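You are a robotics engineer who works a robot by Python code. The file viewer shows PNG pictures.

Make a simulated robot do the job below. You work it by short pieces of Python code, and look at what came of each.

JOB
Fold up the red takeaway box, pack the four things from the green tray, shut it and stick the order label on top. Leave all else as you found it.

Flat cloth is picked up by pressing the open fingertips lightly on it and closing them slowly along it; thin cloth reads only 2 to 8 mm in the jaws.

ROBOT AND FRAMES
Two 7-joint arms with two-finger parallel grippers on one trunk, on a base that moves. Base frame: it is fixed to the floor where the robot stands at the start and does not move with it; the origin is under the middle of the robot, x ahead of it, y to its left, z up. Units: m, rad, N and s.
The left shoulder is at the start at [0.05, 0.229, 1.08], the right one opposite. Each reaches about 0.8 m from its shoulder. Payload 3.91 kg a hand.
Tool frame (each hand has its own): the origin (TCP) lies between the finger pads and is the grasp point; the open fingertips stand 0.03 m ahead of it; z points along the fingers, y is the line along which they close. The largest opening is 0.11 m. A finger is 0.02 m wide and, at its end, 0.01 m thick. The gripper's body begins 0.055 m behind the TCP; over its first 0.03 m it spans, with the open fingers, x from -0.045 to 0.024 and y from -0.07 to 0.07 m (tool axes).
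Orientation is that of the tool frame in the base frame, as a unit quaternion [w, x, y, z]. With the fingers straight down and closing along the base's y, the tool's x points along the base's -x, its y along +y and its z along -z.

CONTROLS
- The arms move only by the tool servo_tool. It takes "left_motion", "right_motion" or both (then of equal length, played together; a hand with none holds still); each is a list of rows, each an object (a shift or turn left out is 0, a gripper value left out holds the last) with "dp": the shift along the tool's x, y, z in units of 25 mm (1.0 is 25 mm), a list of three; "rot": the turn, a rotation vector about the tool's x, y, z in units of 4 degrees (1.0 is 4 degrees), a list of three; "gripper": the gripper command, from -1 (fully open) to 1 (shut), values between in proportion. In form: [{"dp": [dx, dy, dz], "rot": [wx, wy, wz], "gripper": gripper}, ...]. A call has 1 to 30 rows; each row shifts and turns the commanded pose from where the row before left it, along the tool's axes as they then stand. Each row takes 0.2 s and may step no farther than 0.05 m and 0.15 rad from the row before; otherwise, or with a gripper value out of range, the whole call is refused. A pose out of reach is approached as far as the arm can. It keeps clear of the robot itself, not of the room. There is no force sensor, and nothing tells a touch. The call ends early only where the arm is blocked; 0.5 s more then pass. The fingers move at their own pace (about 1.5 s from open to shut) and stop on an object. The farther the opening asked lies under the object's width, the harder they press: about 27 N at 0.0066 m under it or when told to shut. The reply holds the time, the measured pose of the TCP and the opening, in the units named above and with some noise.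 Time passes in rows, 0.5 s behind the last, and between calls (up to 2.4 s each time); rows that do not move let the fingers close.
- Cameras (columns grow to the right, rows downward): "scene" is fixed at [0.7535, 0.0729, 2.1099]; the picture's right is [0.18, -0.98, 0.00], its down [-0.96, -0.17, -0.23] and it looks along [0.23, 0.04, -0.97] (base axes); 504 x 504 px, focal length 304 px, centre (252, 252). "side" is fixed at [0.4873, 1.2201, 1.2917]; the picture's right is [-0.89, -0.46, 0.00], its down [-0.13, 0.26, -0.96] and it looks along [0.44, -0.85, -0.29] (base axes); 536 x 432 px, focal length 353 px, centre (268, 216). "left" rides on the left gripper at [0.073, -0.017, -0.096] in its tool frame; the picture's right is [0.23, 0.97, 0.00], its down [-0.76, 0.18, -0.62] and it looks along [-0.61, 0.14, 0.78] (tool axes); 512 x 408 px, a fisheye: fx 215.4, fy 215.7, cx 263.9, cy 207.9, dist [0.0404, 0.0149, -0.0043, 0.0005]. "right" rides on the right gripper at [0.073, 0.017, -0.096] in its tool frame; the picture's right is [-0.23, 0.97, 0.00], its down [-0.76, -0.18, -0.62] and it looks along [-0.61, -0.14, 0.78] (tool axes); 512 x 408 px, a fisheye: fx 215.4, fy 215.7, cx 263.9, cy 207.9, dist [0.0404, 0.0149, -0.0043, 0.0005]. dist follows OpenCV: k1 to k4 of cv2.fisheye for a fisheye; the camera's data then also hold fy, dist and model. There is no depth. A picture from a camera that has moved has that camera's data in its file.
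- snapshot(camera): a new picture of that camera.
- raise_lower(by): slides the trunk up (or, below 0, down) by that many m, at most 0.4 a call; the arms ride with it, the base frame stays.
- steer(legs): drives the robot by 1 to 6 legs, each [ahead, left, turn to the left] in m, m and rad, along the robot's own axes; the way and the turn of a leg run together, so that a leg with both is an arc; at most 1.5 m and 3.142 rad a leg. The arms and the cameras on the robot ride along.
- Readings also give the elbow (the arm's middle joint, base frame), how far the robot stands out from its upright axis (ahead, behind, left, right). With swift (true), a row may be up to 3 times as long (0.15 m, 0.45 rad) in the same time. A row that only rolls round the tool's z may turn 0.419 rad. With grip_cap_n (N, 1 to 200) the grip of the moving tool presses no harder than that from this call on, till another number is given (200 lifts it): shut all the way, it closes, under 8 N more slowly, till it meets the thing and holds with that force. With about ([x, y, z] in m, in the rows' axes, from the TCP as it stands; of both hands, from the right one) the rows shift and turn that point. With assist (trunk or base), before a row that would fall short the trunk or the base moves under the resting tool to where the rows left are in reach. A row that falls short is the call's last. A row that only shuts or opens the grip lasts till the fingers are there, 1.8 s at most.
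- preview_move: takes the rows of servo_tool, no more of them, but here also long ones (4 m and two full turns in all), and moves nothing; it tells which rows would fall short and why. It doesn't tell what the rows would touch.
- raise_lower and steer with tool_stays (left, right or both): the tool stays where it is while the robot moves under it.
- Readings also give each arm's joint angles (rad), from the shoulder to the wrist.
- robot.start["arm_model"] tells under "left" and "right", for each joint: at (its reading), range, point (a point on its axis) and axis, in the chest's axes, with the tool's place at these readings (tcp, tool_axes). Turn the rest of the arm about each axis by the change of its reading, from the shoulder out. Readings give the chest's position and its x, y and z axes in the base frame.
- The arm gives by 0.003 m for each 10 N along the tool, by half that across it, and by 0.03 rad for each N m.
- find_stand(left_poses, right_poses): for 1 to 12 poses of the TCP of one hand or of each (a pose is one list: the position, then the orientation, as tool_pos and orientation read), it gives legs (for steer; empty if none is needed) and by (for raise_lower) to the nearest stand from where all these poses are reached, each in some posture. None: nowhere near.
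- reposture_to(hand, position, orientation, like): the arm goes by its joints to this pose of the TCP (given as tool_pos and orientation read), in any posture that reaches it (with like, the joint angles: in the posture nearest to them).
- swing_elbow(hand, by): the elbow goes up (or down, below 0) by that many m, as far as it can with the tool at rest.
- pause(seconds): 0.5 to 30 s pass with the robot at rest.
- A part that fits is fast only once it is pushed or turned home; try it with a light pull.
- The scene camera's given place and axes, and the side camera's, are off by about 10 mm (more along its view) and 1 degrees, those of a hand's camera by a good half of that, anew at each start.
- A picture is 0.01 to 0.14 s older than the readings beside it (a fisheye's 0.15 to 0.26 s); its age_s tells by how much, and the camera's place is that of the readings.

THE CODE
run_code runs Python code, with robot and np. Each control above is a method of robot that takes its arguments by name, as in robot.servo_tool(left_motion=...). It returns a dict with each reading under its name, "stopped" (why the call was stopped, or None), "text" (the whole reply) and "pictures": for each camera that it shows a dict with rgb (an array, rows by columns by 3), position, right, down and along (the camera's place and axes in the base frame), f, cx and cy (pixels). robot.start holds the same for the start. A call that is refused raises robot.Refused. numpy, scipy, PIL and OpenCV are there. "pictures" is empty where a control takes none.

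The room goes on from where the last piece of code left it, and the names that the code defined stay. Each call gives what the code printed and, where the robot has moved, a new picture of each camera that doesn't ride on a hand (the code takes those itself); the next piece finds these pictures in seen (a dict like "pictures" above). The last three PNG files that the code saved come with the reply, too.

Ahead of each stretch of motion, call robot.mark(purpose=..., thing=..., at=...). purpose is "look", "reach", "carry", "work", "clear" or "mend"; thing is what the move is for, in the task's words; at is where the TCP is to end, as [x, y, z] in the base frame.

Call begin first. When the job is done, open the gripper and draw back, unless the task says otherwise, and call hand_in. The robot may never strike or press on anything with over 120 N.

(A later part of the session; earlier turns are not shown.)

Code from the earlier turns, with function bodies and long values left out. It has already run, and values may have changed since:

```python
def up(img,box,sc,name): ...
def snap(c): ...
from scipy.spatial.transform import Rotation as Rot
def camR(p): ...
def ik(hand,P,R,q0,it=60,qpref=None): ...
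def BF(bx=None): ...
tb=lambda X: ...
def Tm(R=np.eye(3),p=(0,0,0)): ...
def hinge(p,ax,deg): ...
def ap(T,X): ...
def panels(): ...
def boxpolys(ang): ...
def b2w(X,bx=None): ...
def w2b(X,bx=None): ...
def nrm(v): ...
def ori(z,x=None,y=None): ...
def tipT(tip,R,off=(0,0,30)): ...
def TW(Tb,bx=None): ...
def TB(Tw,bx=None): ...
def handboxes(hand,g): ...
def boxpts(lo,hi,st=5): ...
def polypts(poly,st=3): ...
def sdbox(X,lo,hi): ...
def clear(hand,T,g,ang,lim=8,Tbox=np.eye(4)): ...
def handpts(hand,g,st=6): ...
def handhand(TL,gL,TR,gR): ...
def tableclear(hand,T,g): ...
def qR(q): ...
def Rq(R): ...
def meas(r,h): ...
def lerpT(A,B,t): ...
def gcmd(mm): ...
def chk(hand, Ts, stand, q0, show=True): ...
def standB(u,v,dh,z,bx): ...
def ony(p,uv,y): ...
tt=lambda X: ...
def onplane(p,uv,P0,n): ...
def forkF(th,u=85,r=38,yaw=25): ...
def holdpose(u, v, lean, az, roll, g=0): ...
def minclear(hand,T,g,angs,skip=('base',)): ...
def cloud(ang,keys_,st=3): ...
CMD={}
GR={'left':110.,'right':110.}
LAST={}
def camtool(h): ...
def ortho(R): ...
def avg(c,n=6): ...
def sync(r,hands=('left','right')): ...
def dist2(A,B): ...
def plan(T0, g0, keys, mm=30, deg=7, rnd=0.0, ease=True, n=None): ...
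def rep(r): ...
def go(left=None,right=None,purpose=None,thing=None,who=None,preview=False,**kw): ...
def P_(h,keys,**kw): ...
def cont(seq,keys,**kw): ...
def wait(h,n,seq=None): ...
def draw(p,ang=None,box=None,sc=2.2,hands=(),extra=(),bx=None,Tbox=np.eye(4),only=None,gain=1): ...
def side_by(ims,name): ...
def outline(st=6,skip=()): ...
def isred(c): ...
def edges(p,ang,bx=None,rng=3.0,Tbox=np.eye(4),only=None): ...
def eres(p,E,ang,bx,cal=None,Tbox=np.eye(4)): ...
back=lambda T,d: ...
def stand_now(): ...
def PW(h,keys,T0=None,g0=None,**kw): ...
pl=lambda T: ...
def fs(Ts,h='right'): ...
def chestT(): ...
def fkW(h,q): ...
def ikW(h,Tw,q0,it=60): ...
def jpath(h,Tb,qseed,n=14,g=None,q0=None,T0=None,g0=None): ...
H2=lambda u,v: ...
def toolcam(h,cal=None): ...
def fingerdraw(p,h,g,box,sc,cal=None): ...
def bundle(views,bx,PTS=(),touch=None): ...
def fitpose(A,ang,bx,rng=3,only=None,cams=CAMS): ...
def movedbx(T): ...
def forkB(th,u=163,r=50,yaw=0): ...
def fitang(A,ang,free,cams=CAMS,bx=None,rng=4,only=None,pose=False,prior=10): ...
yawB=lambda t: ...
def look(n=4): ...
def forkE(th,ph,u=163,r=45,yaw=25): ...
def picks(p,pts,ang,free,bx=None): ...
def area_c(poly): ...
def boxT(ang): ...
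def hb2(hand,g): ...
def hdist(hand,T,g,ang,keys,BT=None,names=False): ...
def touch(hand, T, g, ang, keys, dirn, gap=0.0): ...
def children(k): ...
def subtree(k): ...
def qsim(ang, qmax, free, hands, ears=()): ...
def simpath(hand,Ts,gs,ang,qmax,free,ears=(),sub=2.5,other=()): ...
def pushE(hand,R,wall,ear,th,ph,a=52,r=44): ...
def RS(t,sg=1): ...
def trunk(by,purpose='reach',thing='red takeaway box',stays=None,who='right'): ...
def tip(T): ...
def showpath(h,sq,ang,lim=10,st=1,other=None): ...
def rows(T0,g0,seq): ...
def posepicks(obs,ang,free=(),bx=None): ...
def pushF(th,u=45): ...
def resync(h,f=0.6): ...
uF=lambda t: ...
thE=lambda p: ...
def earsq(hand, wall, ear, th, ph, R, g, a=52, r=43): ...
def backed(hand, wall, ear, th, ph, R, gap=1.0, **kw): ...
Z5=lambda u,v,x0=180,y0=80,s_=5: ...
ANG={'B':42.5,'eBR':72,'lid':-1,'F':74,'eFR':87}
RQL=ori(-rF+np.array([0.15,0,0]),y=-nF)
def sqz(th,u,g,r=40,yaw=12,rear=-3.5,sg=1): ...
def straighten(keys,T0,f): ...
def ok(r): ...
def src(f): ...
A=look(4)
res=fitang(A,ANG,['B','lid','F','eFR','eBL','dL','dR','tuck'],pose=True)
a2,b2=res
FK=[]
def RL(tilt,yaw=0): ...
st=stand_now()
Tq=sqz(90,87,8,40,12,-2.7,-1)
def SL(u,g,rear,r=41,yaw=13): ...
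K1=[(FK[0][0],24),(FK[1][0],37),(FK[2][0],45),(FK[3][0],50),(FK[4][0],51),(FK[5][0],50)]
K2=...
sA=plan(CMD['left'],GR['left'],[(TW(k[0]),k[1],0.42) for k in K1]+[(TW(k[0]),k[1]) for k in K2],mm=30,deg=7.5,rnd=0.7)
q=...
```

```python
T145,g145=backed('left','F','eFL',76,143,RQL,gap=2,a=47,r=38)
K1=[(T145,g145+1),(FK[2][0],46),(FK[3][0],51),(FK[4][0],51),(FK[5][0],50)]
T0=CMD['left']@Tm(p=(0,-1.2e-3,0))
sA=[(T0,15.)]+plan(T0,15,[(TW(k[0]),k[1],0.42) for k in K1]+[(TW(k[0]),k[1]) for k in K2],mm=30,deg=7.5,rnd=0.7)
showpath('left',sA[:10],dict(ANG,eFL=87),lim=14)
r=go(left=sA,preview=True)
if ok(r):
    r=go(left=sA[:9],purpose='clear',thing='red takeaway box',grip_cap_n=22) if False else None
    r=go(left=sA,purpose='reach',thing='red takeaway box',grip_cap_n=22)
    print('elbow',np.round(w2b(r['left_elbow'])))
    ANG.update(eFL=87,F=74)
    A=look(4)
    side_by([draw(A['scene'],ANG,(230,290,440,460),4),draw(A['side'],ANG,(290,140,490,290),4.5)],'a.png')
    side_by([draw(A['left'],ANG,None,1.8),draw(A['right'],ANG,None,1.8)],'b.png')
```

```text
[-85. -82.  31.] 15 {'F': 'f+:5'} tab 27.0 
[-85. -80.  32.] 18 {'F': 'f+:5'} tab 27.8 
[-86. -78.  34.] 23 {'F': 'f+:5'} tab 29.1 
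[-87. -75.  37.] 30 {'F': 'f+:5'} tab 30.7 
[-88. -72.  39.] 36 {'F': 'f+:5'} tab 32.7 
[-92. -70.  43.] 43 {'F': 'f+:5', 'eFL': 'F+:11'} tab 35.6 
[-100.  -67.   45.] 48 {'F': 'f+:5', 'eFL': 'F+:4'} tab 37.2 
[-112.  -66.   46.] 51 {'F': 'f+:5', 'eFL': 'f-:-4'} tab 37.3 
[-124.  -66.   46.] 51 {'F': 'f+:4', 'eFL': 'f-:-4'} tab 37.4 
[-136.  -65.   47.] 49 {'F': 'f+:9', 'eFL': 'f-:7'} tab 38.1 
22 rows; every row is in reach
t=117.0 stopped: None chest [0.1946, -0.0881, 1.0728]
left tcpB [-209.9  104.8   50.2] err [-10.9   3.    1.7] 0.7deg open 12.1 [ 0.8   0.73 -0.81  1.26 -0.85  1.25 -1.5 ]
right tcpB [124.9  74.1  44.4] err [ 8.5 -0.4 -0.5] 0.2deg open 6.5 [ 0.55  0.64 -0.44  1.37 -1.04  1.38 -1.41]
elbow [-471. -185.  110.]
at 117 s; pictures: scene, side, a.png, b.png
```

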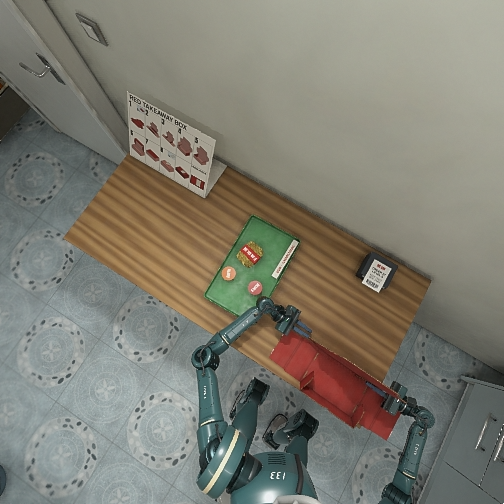

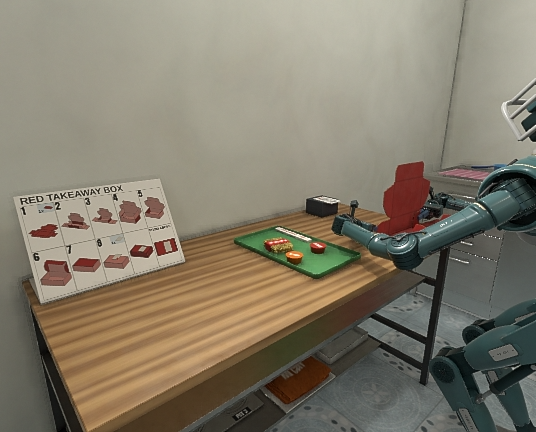

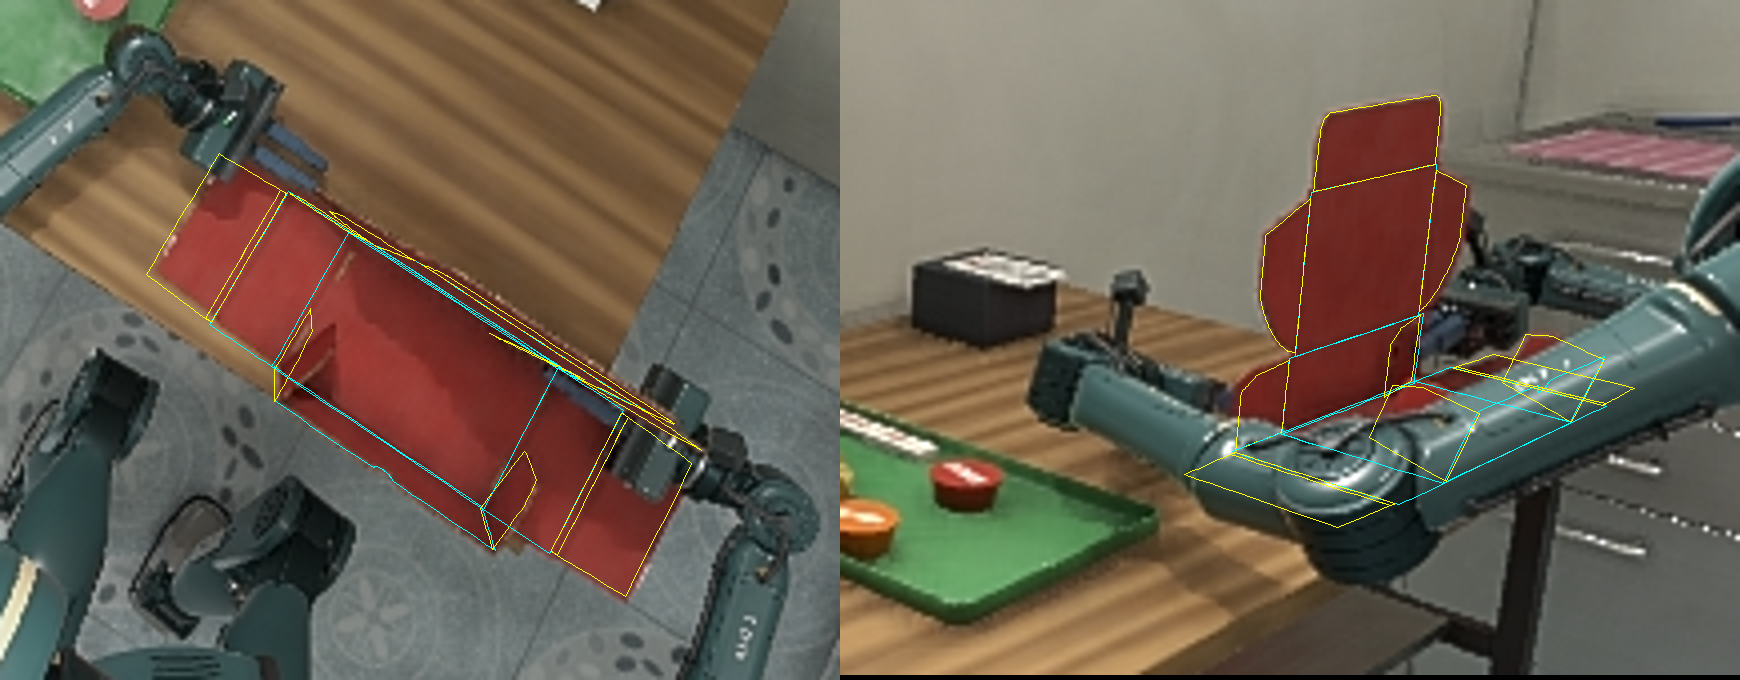

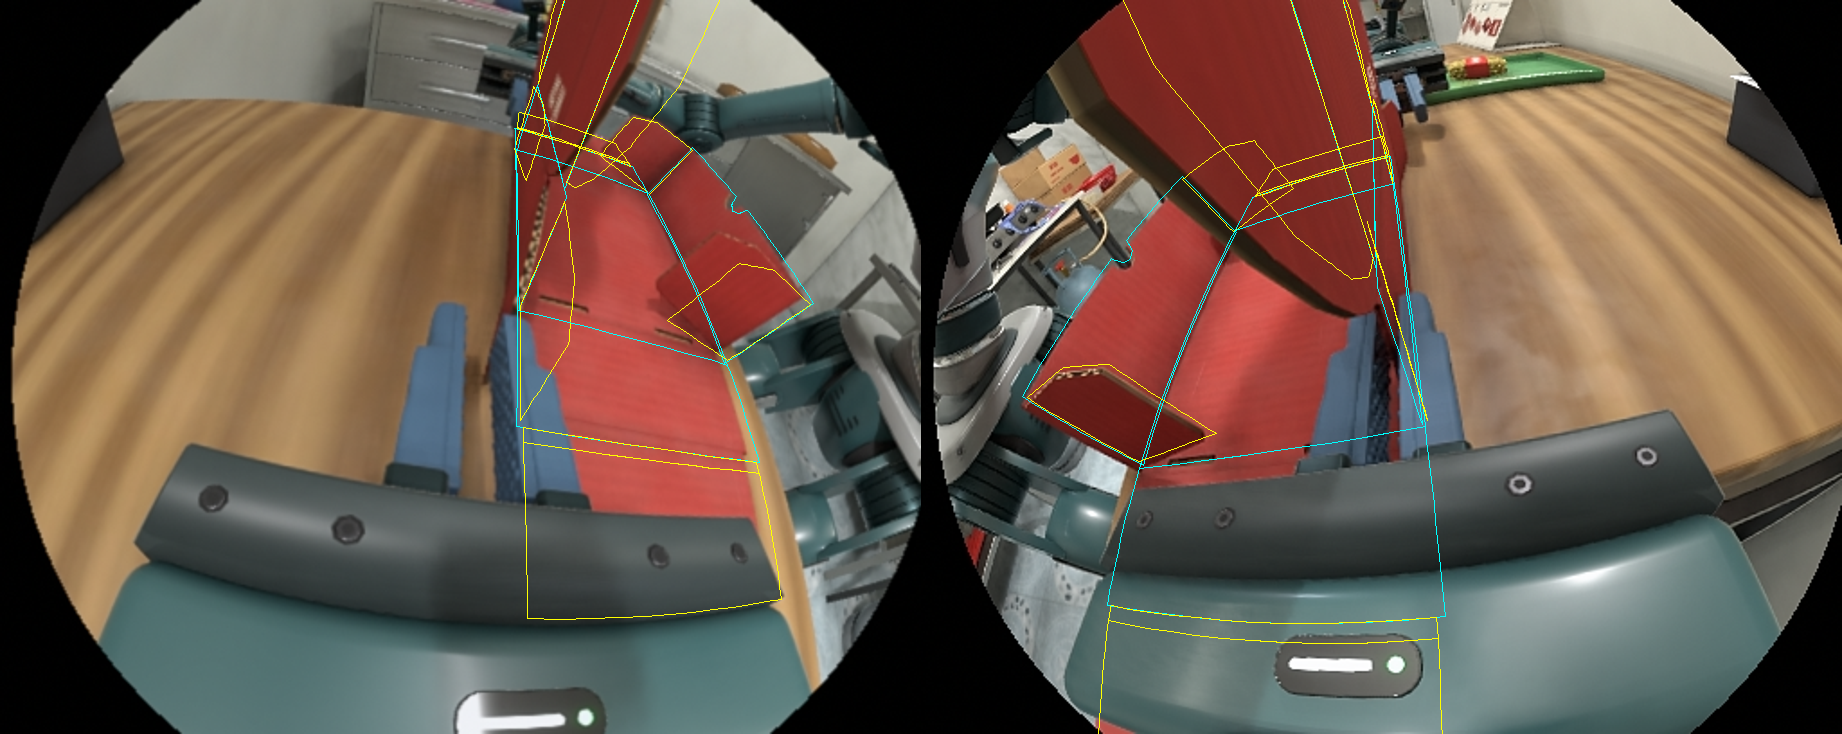

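```python
sB=P_('left',[(SL(197,12,-33,43,15),12),(SL(199,12,-42,43,15),12)],mm=14,rnd=0.3)
showpath('left',sB,ANG,lim=14)
r=go(left=sB,purpose='mend',thing='red takeaway box',grip_cap_n=22)
A=look(4)
side_by([draw(A['scene'],ANG,(230,290,440,460),4),draw(A['side'],ANG,(290,140,490,290),4.5)],'a.png')
side_by([draw(A['left'],ANG,None,1.8),draw(A['right'],ANG,None,1.8)],'b.png')
```

```text
[-175.  102.   41.] 12 {'eBL': 'F+:9'} tab 23.5 
[-183.  102.   41.] 12 {'eBL': 'f+:10'} tab 23.8 
[-194.  103.   42.] 12 {'eBL': 'f+:11'} tab 24.2 
[-198.  108.   42.] 12 {} tab 24.3 
[-199.  112.   42.] 12 {} tab 24.3 
t=118.4 stopped: None chest [0.1947, -0.0884, 1.0728]
left tcpB [-228.4  111.3   46.6] err [-0.4 -0.5 -2.9] 0.4deg open 12.6 [ 0.82  0.73 -0.8   1.19 -0.84  1.31 -1.53]
right tcpB [116.8  74.1  44.6] err [ 0.5 -0.4 -0.3] 0.4deg open 6.5 [ 0.56  0.63 -0.45  1.38 -1.05  1.36 -1.4 ]
at 118 s; pictures: scene, side, a.png, b.png
```

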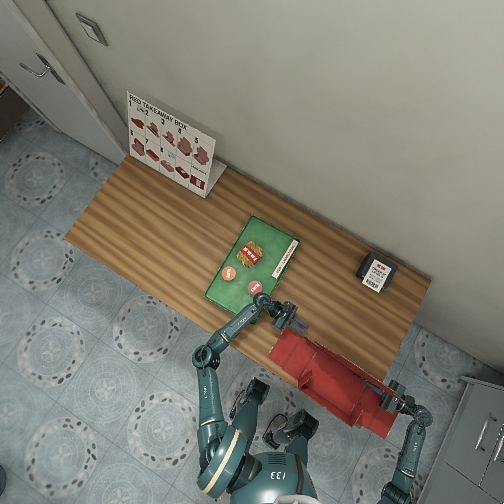

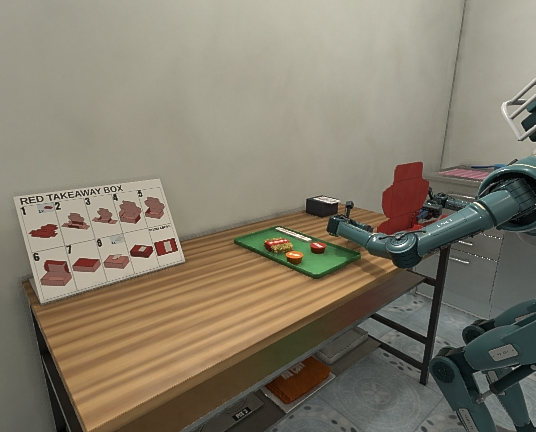

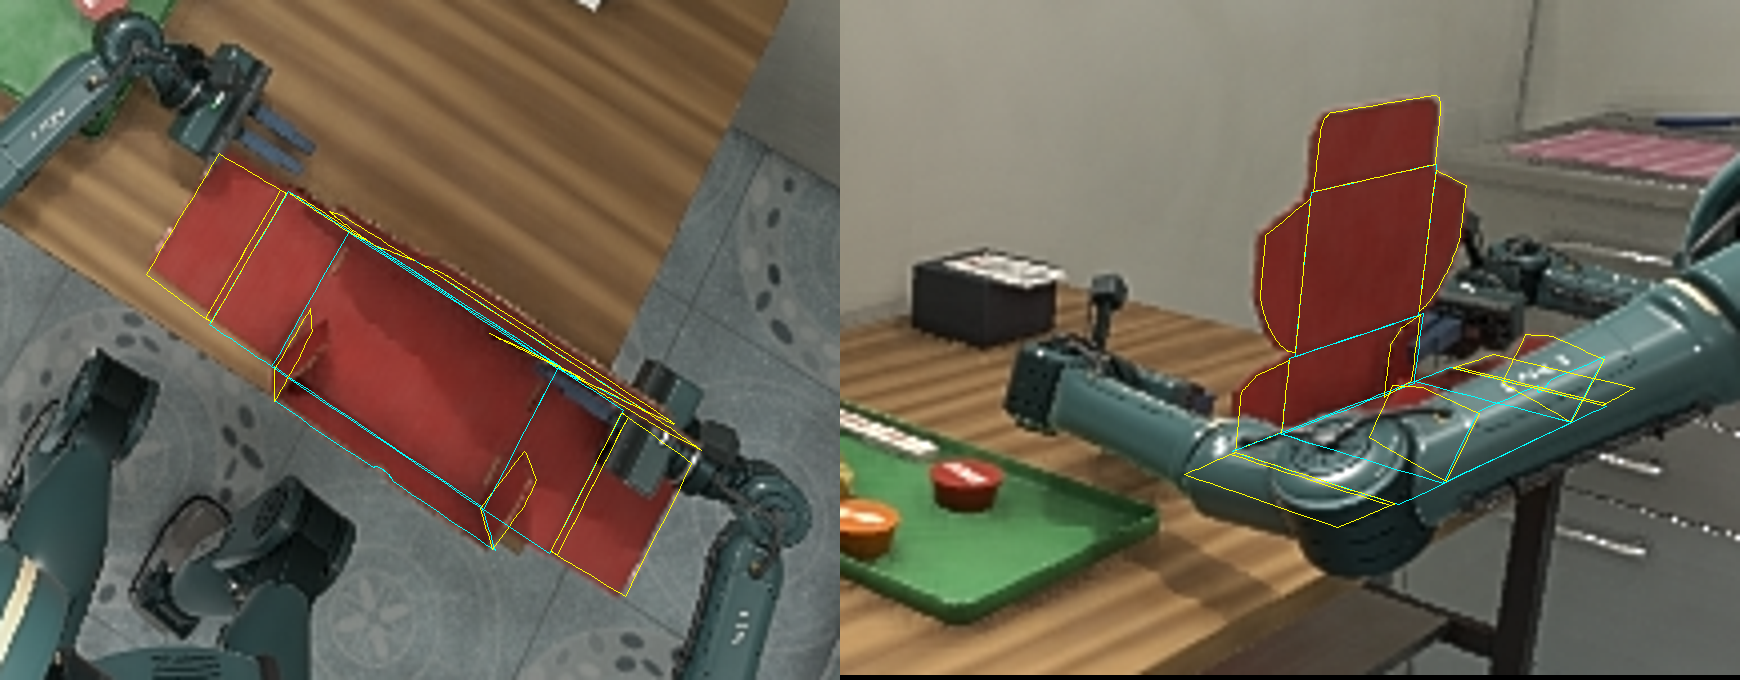

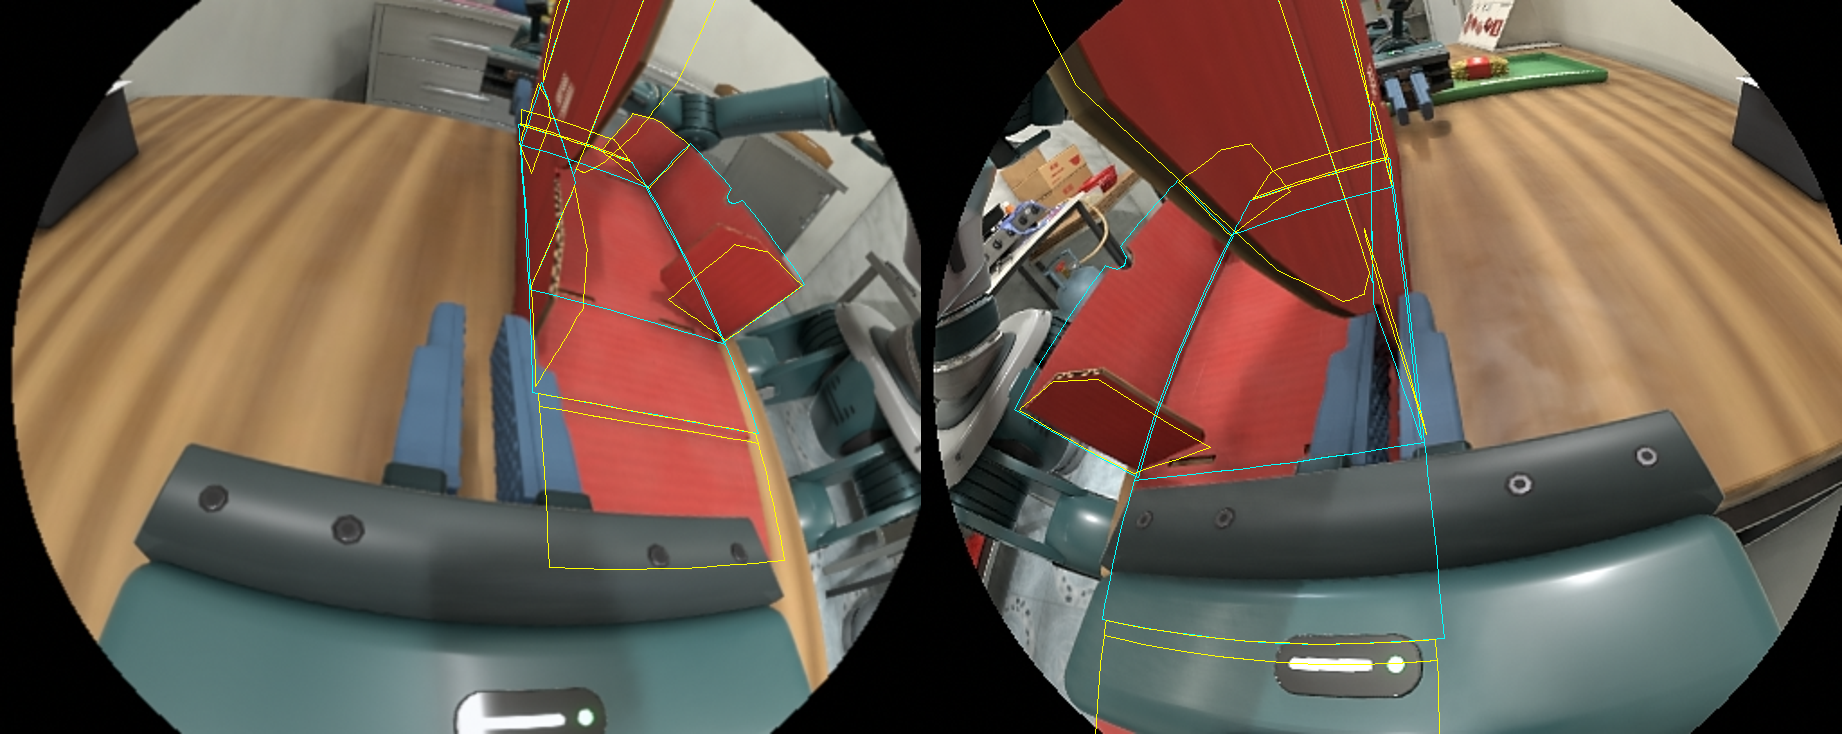

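```python
up(A['left']['rgb'],(270,40,470,260),5,'a.png')
up(A['right']['rgb'],(30,80,290,290),4.5,'b.png')
a3,b3=fitang(A,dict(ANG,eFL=105),['F'],pose=True,only=['oL','iL','sL','oR','iR','sR','base','F'],rng=5)
```

```text
fit [117, 3, 115, 76] rms 1.11 {'B': 89.5, 'eBR': 172, 'lid': -0.5, 'F': 69.8, 'eFR': 87, 'eFL': 105} shift [-1.3  5.3  0. ] turn -1.5
at 118 s; pictures: a.png, b.png
```

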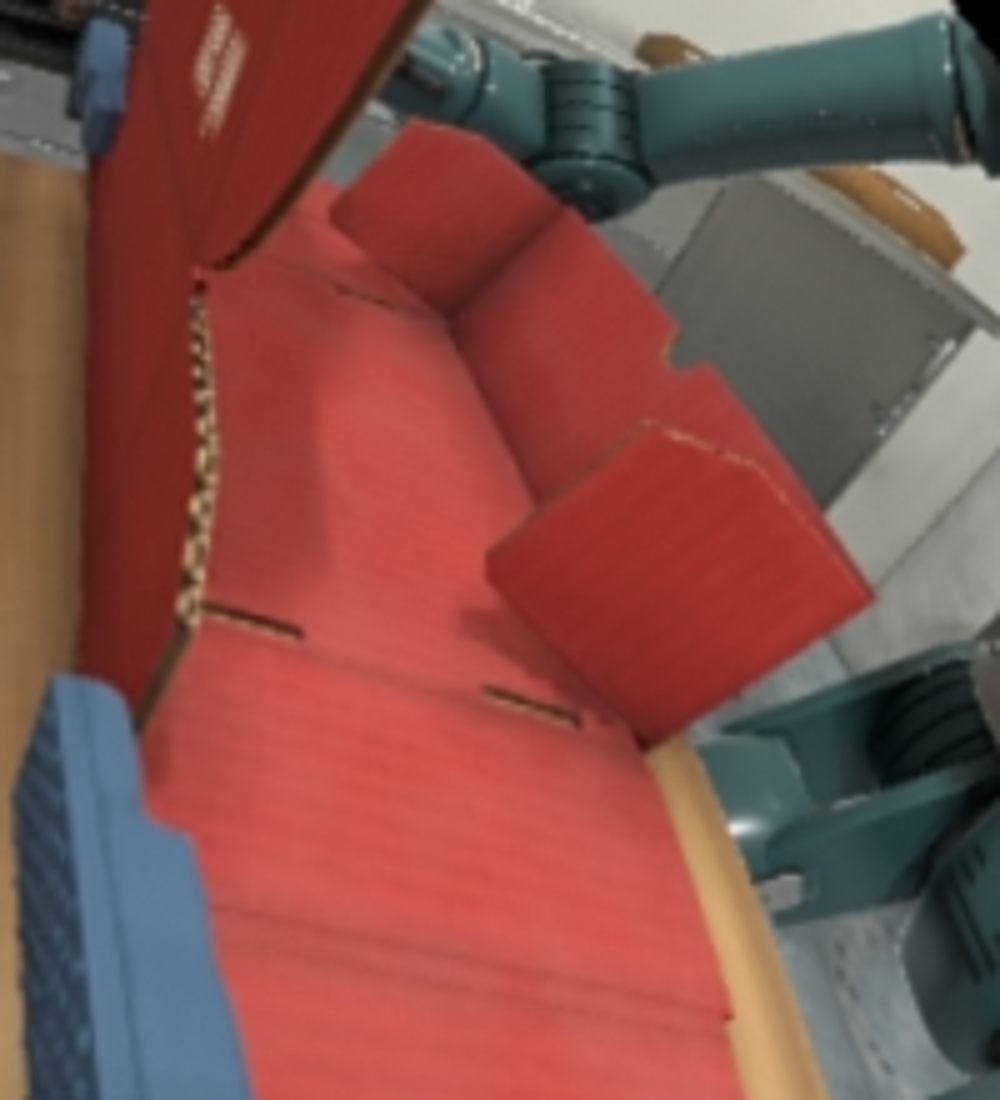

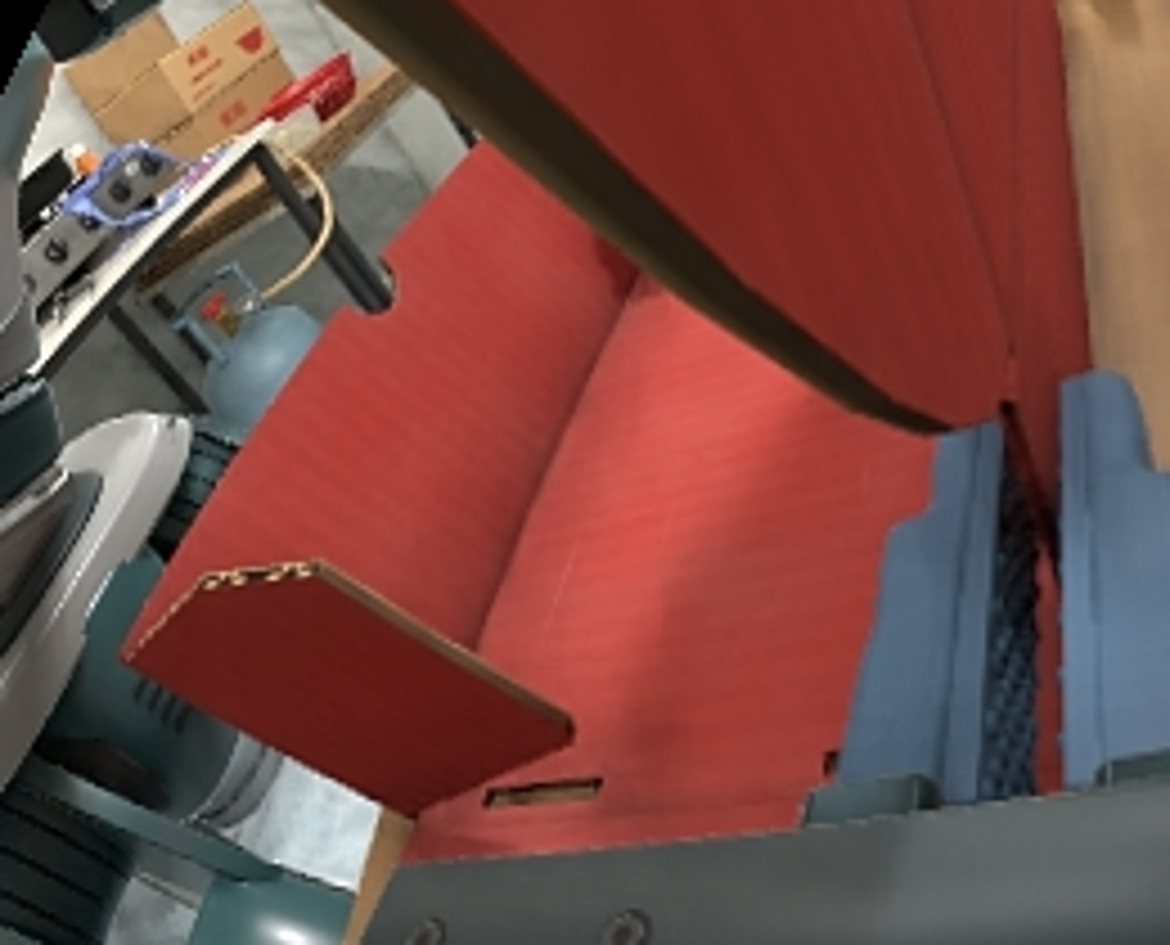

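```python
def ZZ(x0,y0,s): return lambda u,v: np.array([x0+u/s-0.5,y0+v/s-0.5])
zl=ZZ(270,40,5); zr=ZZ(30,80,4.5); L=A['left'];R_=A['right']
obs=[(L,'eFL',(-190.7,-79.5,-2.6),zl(487,575)),(L,'eFL',(-190.7,-132.8,-1.3),zl(645,423)),(L,'eFL',(-168,-144,-1.3),zl(755,466)),(L,'F',(-118.3,-149.6,-1.3),zl(876,595)),(L,'base',(-119,-78,0),zl(645,749)),
 (L,'base',(-114.7,40,0),zl(252,617)),(L,'base',(-114.7,-40,0),zl(531,704)),(L,'oL',(-193.5,-77,0),zl(735,1018)),(L,'F',(118.3,-149.6,-1.3),zl(568,205)),(L,'eFR',(190.7,-132.8,-1.3),zl(412,119)),(L,'eFR',(190.7,-79.5,0),zl(331,220)),
 (L,'eBL',(-190.7,132.8,-1.3),zl(187,620)),(L,'eBL',(-168,144,-1.3),zl(206,470)),(L,'B',(-118.3,149.3,-1.3),zl(198,280)),
 (R_,'eFR',(190.7,-132.8,-1.3),zr(320,566)),(R_,'eFR',(168,-144,-1.3),zr(205,580)),(R_,'eFR',(190.7,-79.5,-1.3),zr(573,730)),(R_,'F',(118.3,-149.6,-1.3),zr(120,655)),(R_,'base',(114.7,-40,0),zr(543,792)),(R_,'base',(119,-78,0),zr(415,817))]
a5,b5=posepicks(obs,dict(ANG,eFL=105,eBL=0),free=('F','eFL','eFR','eBL','B'))
```

```text
shift [-0.9  4.5  0. ] turn -1.5 {'B': 88.7, 'eBR': 172, 'lid': -0.5, 'F': 72.4, 'eFR': 89.8, 'eFL': 102.9, 'eBL': -0.5} [-2.6  0.1  1.2  0.3 -0.7 -0.3  0.7  0.3  1.1  1.4 -1.5  0.1  0.7  0.4 -0.4 -1.4  0.9 -0.1  0.4 -0.6 -1.7 -0.2 -0.2  1.8 -0.1 -0.7 -0.3  1.8 -2.1 -1.1 -1.1
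 -1.2  4.   1.2 -2.8 -0.7 -0.9  0.  -2.1  1. ]
at 118 s; pictures: none, as the robot has not moved
```

```python
BX=b5; ANG.update(F=72.5,eFL=103,eFR=89.5,eBL=0,B=89)
print('now',np.round(tip(TB(CMD['left'])),1))
def SL(u,g,rear,r=41,yaw=13): return sqz(89,u,g,r,yaw,rear,-1)
SW=[(168,12,-33,0),(165,26,-21,20),(152,38,-13.5,48),(131,46,-8,80),(108,46,-5.5,108),(92,40,-4.5,128),(89,20,-3.3,155),(88,8,-2.7,172)]
for u,g,rear,ph in SW:
    T=SL(u,g,rear); a=dict(ANG,eBL=ph); print(u,np.round(tip(T)),clear('left',T,g,a,12),'tab',tableclear('left',T,g),'hh',handhand(T,g,TB(CMD['right']),6.5))
sC=P_('left',[(SL(u,g,rear),g if g>8 else 0) for u,g,rear,ph in SW],mm=15,rnd=0.5)
# closing pace
print([round(g) for T,g in sC])
out,_,_=simpath('left',[TB(T) for T,g in sC],[max(g,8) for T,g in sC],ANG,{'eBL':0},['eBL']); print([o['eBL'] for o in out])
RSM=ori((0,np.sin(np.radians(40)),-np.cos(np.radians(40))),x=(0,1,1))
def Rmix(f): return lerpT(Tm(SL(130,46,-7)[:3,:3]),Tm(RSM),f)[:3,:3]
KD=[(SL(89,22,-4),22,0.5),(SL(92,40,-5),40,0.45),(SL(108,46,-6),46,0.45),(SL(134,46,-7),46,0.45),(tipT((-160,35,60),Rmix(.2)),48),(tipT((-152,-15,100),Rmix(.62)),50),(tipT((-114,-44,104),RSM),50),(tipT((-114,-6,56),RSM),50,0.7)]
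sD=plan(sC[-1][0],10,[(TW(k[0]),)+k[1:] for k in KD],mm=30,deg=7.5,rnd=0.8)
showpath('left',sD,dict(ANG,eBL=88),lim=16,other=(TB(CMD['right']),6.5))
r=go(left=sC+sD,preview=True)
q=np.array(LAST['r']['left_joint angles'])
for T,g in (sC+sD)[::4]+sD[-1:]:
    q,e1,e2,pts=ikW('left',T,q); print(np.round(q,2),round(e1,3),'elb',np.round(w2b(ap(chestT(),pts[3])[0])),'wr',np.round(w2b(ap(chestT(),pts[5])[0])))
```

```text
now [-200.8  102.1   41.7]
168 [-168.  104.   39.] {'eBL': 'F+:5'} tab 18.0 hh 249
165 [-165.   85.   40.] {'eBL': 'f+:1'} tab 18.3 hh 247
152 [-152.   71.   40.] {'eBL': 'f+:1'} tab 18.5 hh 233
131 [-131.   62.   40.] {'eBL': 'f+:3'} tab 18.7 hh 212
108 [-108.   59.   40.] {'B': 'f-:5', 'eBL': 'f+:3'} tab 18.7 hh 189
92 [-92.  61.  40.] {'B': 'f-:4', 'eBL': 'f+:2', 'dL': 'cam:11'} tab 18.7 hh 173
89 [-89.  70.  40.] {'B': 'f-:3', 'eBL': 'F-:1', 'dL': 'cam:8'} tab 18.5 hh 170
88 [-88.  75.  40.] {'B': 'f-:3', 'eBL': 'F-:0', 'dL': 'cam:7'} tab 18.5 hh 169
[12, 12, 13, 24, 34, 41, 46, 46, 44, 35, 19, 6, 0]
[0, 0, 0, 16, 39, 59, 79, 97, 116, 134, 146, 144, 144]
[-88.  74.  40.] 13 {'B': 'f-:4', 'eBL': 'F+:-4', 'dL': 'cam:8'} tab 18.5 170
[-89.  71.  40.] 20 {'B': 'f-:4', 'eBL': 'F+:-4', 'dL': 'cam:8'} tab 18.5 170
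[-90.  67.  40.] 27 {'B': 'F-:4', 'eBL': 'F+:-3', 'dL': 'cam:9'} tab 18.6 171
[-91.  64.  40.] 34 {'B': 'f-:5', 'eBL': 'F+:-3', 'dL': 'cam:10'} tab 18.6 172
[-96.  61.  40.] 41 {'B': 'f-:5', 'eBL': 'f+:-4', 'dL': 'cam:15'} tab 18.7 178
[-107.   60.   40.] 46 {'B': 'f-:6', 'eBL': 'f+:-5'} tab 18.7 189
[-120.   60.   40.] 46 {'B': 'f-:6', 'eBL': 'f+:-0'} tab 18.7 202
[-133.   58.   42.] 46 {'B': 'f-:13', 'eBL': 'f+:11'} tab 21.1 215
[-143.   51.   47.] 47 {} tab 29.5 225
[-153.   42.   55.] 47 {} tab 41.2 233
[-158.   32.   62.] 48 {} tab 50.9 236
[-157.   24.   70.] 48 {} tab 57.7 234
[-156.   15.   77.] 49 {} tab 64.7 232
[-154.    6.   84.] 49 {} tab 72.0 231
[-153.   -3.   91.] 50 {} tab 79.5 231
[-151.  -12.   98.] 50 {} tab 86.3 230
[-146.  -19.  100.] 50 {} tab 90.0 225
[-138.  -24.  101.] 50 {} tab 91.7 218
[-131.  -30.  102.] 50 {} tab 93.7 211
[-123.  -36.  103.] 50 {} tab 96.0 205
[-117.  -40.  101.] 50 {} tab 95.7 199
[-114.  -34.   91.] 50 {} tab 86.1 191
[-114.  -21.   75.] 50 {'eFL': 'f+:12'} tab 70.2 182
[-114.  -11.   62.] 50 {'eFL': 'f+:12'} tab 57.5 176
[-114.   -6.   56.] 50 {'eFL': 'f+:12'} tab 51.1 174
38 rows; left hand would fall short: row 15, 16, 17 (row 15: joint 4 at its end (1 is at the shoulder); short by 0.004 m and 0.035 rad; another posture of the arm reaches the last pose; with assist the robot looks for a place from which the rows are in reach)
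[ 0.86  0.74 -0.89  1.18 -0.77  1.29 -1.55] 0.0 elb [-467. -195.  124.] wr [-407.   98.   97.]
[ 0.81  0.75 -0.92  1.34 -0.75  1.18 -1.52] 0.0 elb [-470. -206.  116.] wr [-371.   77.   89.]
[ 0.79  0.71 -0.96  1.47 -0.81  1.03 -1.44] 0.0 elb [-460. -203.  106.] wr [-316.   61.   89.]
[ 0.83  0.65 -0.97  1.4  -0.83  1.04 -1.43] 0.0 elb [-444. -189.  105.] wr [-302.   76.   89.]
[ 0.8   0.68 -0.96  1.45 -0.83  1.02 -1.42] 0.0 elb [-452. -197.  104.] wr [-305.   65.   89.]
[ 0.77  0.78 -0.92  1.48 -0.79  1.06 -1.44] 0.0 elb [-476. -217.  112.] wr [-346.   54.   93.]
[ 0.82  1.16 -1.08  2.05 -1.17  0.49 -0.69] 0.0 elb [-545. -278.  181.] wr [-342.  -57.  157.]
[ 0.83  1.11 -0.97  2.47 -2.34  0.94  0.8 ] 0.0 elb [-539. -268.  176.] wr [-268. -148.  226.]
[ 1.69  0.65 -1.71  2.49 -2.31  1.53  1.76] 0.004 elb [-444. -129.  298.] wr [-150. -179.  264.]
[ 1.74  0.48 -1.88  2.33 -2.3   1.51  1.93] 0.0 elb [-399. -104.  313.] wr [-114. -152.  231.]
[ 1.73  0.48 -1.89  2.31 -2.32  1.5   1.92] 0.0 elb [-400. -103.  307.] wr [-114. -147.  225.]
at 118 s; pictures: scene, side
```

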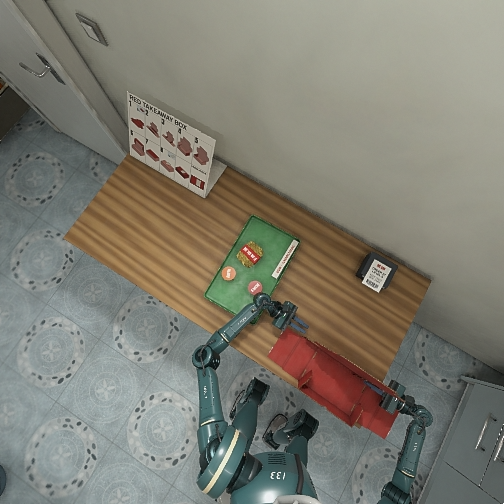

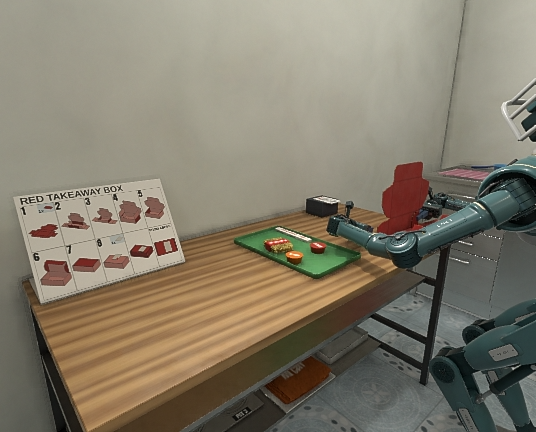

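```python
Rm1=ori((0.86,0.06,-0.5),x=(0.45,0.25,0.85)); Rm2=ori((0.5,0.33,-0.8),x=(0.5,0.62,0.58))
KD=[(SL(89,22,-4),22,0.5),(SL(92,40,-5),40,0.45),(SL(108,46,-6),46,0.45),(SL(134,46,-7),46,0.45),(tipT((-160,35,62),Rm1),48),(tipT((-152,8,94),Rm2),50),(tipT((-114,-4,90),RSM),50),(tipT((-114,4,46),RSM),50,0.6)]
sD=plan(sC[-1][0],10,[(TW(k[0]),)+k[1:] for k in KD],mm=30,deg=7.8,rnd=0.8)
showpath('left',sD[6:],dict(ANG,eBL=88),lim=25,other=(TB(CMD['right']),6.5))
r=go(left=sC+sD,preview=True)
q=np.array(LAST['r']['left_joint angles'])
for T,g in (sC+sD)[::3]+sD[-1:]:
    q,e1,e2,pts=ikW('left',T,q); print(np.round(q,2),round(e1,3),'elb',np.round(w2b(ap(chestT(),pts[3])[0])),'wr',np.round(w2b(ap(chestT(),pts[5])[0])))
```

```text
[-122.   60.   40.] 46 {'B': 'f-:7', 'lid': 'f-:25', 'eBL': 'f+:1', 'iL': 'mot:17'} tab 18.7 203
[-134.   58.   42.] 46 {'B': 'f-:14', 'eBL': 'f+:12', 'iL': 'mot:22'} tab 23.6 216
[-144.   51.   48.] 47 {'B': 'f-:24', 'eBL': 'f+:19'} tab 37.5 226
[-153.   42.   56.] 47 {} tab 43.7 234
[-158.   34.   63.] 48 {} tab 50.1 238
[-157.   29.   70.] 49 {} tab 56.6 236
[-155.   24.   76.] 49 {} tab 63.5 232
[-154.   18.   83.] 49 {} tab 70.9 229
[-153.   12.   89.] 50 {} tab 78.7 226
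[-149.    8.   93.] 50 {} tab 83.7 221
[-143.    6.   93.] 50 {} tab 84.6 213
[-136.    5.   92.] 50 {'eFL': 'f+:20'} tab 84.7 204
[-130.    3.   91.] 50 {'eFL': 'f+:18'} tab 84.8 196
[-124.    1.   91.] 50 {'eFL': 'f+:19'} tab 84.9 189
[-118.   -2.   90.] 50 {'eFL': 'f+:20'} tab 84.7 183
[-115.   -2.   83.] 50 {'eFL': 'f+:18'} tab 77.8 177
[-114.    0.   67.] 50 {'eFL': 'f+:14', 'eBL': 'f-:23'} tab 62.1 173
[-114.    3.   53.] 50 {'eFL': 'F+:12', 'eBL': 'f-:19'} tab 48.1 171
[-114.    4.   46.] 50 {'F': 'mot:22', 'eFL': 'F+:12', 'eBL': 'f-:19'} tab 41.1 170
38 rows; every row is in reach
[ 0.86  0.74 -0.89  1.18 -0.77  1.29 -1.55] 0.0 elb [-467. -195.  124.] wr [-407.   98.   97.]
[ 0.84  0.73 -0.93  1.26 -0.74  1.22 -1.54] 0.0 elb [-466. -198.  119.] wr [-379.   89.   89.]
[ 0.79  0.76 -0.95  1.43 -0.77  1.09 -1.48] 0.0 elb [-471. -209.  113.] wr [-346.   63.   89.]
[ 0.81  0.69 -0.97  1.46 -0.82  1.02 -1.43] 0.0 elb [-454. -197.  105.] wr [-306.   64.   89.]
[ 0.83  0.65 -0.97  1.4  -0.83  1.04 -1.44] 0.0 elb [-445. -188.  105.] wr [-302.   76.   89.]
[ 0.81  0.67 -0.96  1.44 -0.83  1.02 -1.43] 0.0 elb [-450. -195.  104.] wr [-304.   68.   89.]
[ 0.78  0.72 -0.94  1.46 -0.81  1.05 -1.44] 0.0 elb [-462. -205.  106.] wr [-323.   61.   89.]
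[ 0.83  0.86 -0.98  1.58 -0.85  1.02 -1.27] 0.0 elb [-493. -220.  134.] wr [-351.   44.  122.]
[ 1.04  1.04 -1.14  1.89 -1.18  0.89 -0.59] 0.0 elb [-527. -234.  190.] wr [-332.   -4.  199.]
[ 1.27  1.04 -1.26  2.15 -1.66  0.99  0.25] 0.0 elb [-527. -220.  224.] wr [-277.  -56.  258.]
[ 1.42  0.9  -1.41  2.32 -2.09  1.21  0.99] 0.0 elb [-501. -180.  241.] wr [-211. -105.  268.]
[ 1.73  0.6  -1.76  2.34 -2.23  1.46  1.72] 0.0 elb [-429. -120.  309.] wr [-133. -140.  260.]
[ 1.7   0.49 -1.88  2.29 -2.33  1.49  1.88] 0.0 elb [-402. -104.  302.] wr [-114. -139.  222.]
[ 1.68  0.49 -1.89  2.28 -2.36  1.48  1.89] 0.0 elb [-401. -103.  296.] wr [-114. -137.  215.]
at 118 s; pictures: scene, side
```

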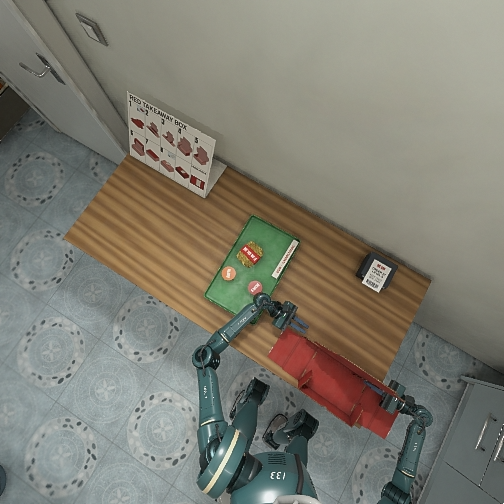

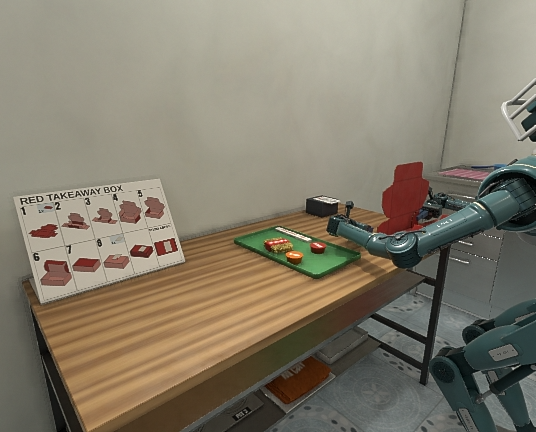

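```python
def RSm(t): return ori((0,np.sin(np.radians(t)),-np.cos(np.radians(t))),x=(0,1,1))
KD[-1]=(tipT((-114,4,46),RSm(46)),44,0.6)
sD=plan(sC[-1][0],10,[(TW(k[0]),)+k[1:] for k in KD],mm=30,deg=7.8,rnd=0.8)
showpath('left',sD[-4:],dict(ANG,eBL=88),lim=25)
r=go(left=sC+sD,preview=True)
if ok(r):
    r=go(left=wait('left',1,sC),purpose='work',thing='red takeaway box',grip_cap_n=22)
    P1=snap('left')
    if 4.5<r['left_opening']*1000<11 and not r['stopped']:
        r=go(left=sD,purpose='reach',thing='red takeaway box',grip_cap_n=22)
        ANG.update(eBL=88)
    A=look(4)
    side_by([draw(A['scene'],ANG,(230,290,440,460),4),draw(A['side'],ANG,(290,140,490,290),4.5)],'a.png')
    side_by([draw(A['left'],ANG,None,1.8),draw(A['right'],ANG,None,1.8)],'b.png')
```

```text
[-114.   -2.   82.] 49 {'eFL': 'f+:18'} tab 76.8 
[-114.    0.   66.] 47 {'eFL': 'f+:11', 'eBL': 'f-:21'} tab 60.9 
[-114.    3.   53.] 45 {'F': 'mot:20', 'eFL': 'F+:9', 'eBL': 'f-:17'} tab 47.2 
[-114.    4.   46.] 44 {'F': 'mot:12', 'eFL': 'f+:9', 'eBL': 'f-:16'} tab 40.3 
38 rows; every row is in reach
t=121.9 stopped: None chest [0.1943, -0.0885, 1.0711]
left tcpB [-117.2   74.9   43.8] err [ 0.  -0.4 -2.7] 0.5deg open 6.2 [ 0.79  0.62 -0.9   1.4  -0.9   1.08 -1.4 ]
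right tcpB [115.5  72.6  44.5] err [ 0.1 -0.4 -0.4] 0.5deg open 6.5 [ 0.56  0.64 -0.45  1.38 -1.05  1.36 -1.39]
t=127.6 stopped: None chest [0.1943, -0.0886, 1.0715]
left tcpB [-115.4  -16.7   65. ] err [-1.4  0.9 -1.8] 0.5deg open 43.7 [ 1.32  0.53 -1.62  2.31 -2.65  1.72  1.7 ]
right tcpB [116.3  73.7  43.6] err [ 0.9  0.7 -1.3] 0.4deg open 6.5 [ 0.56  0.64 -0.45  1.38 -1.05  1.36 -1.4 ]
at 128 s; pictures: scene, side, a.png, b.png
```

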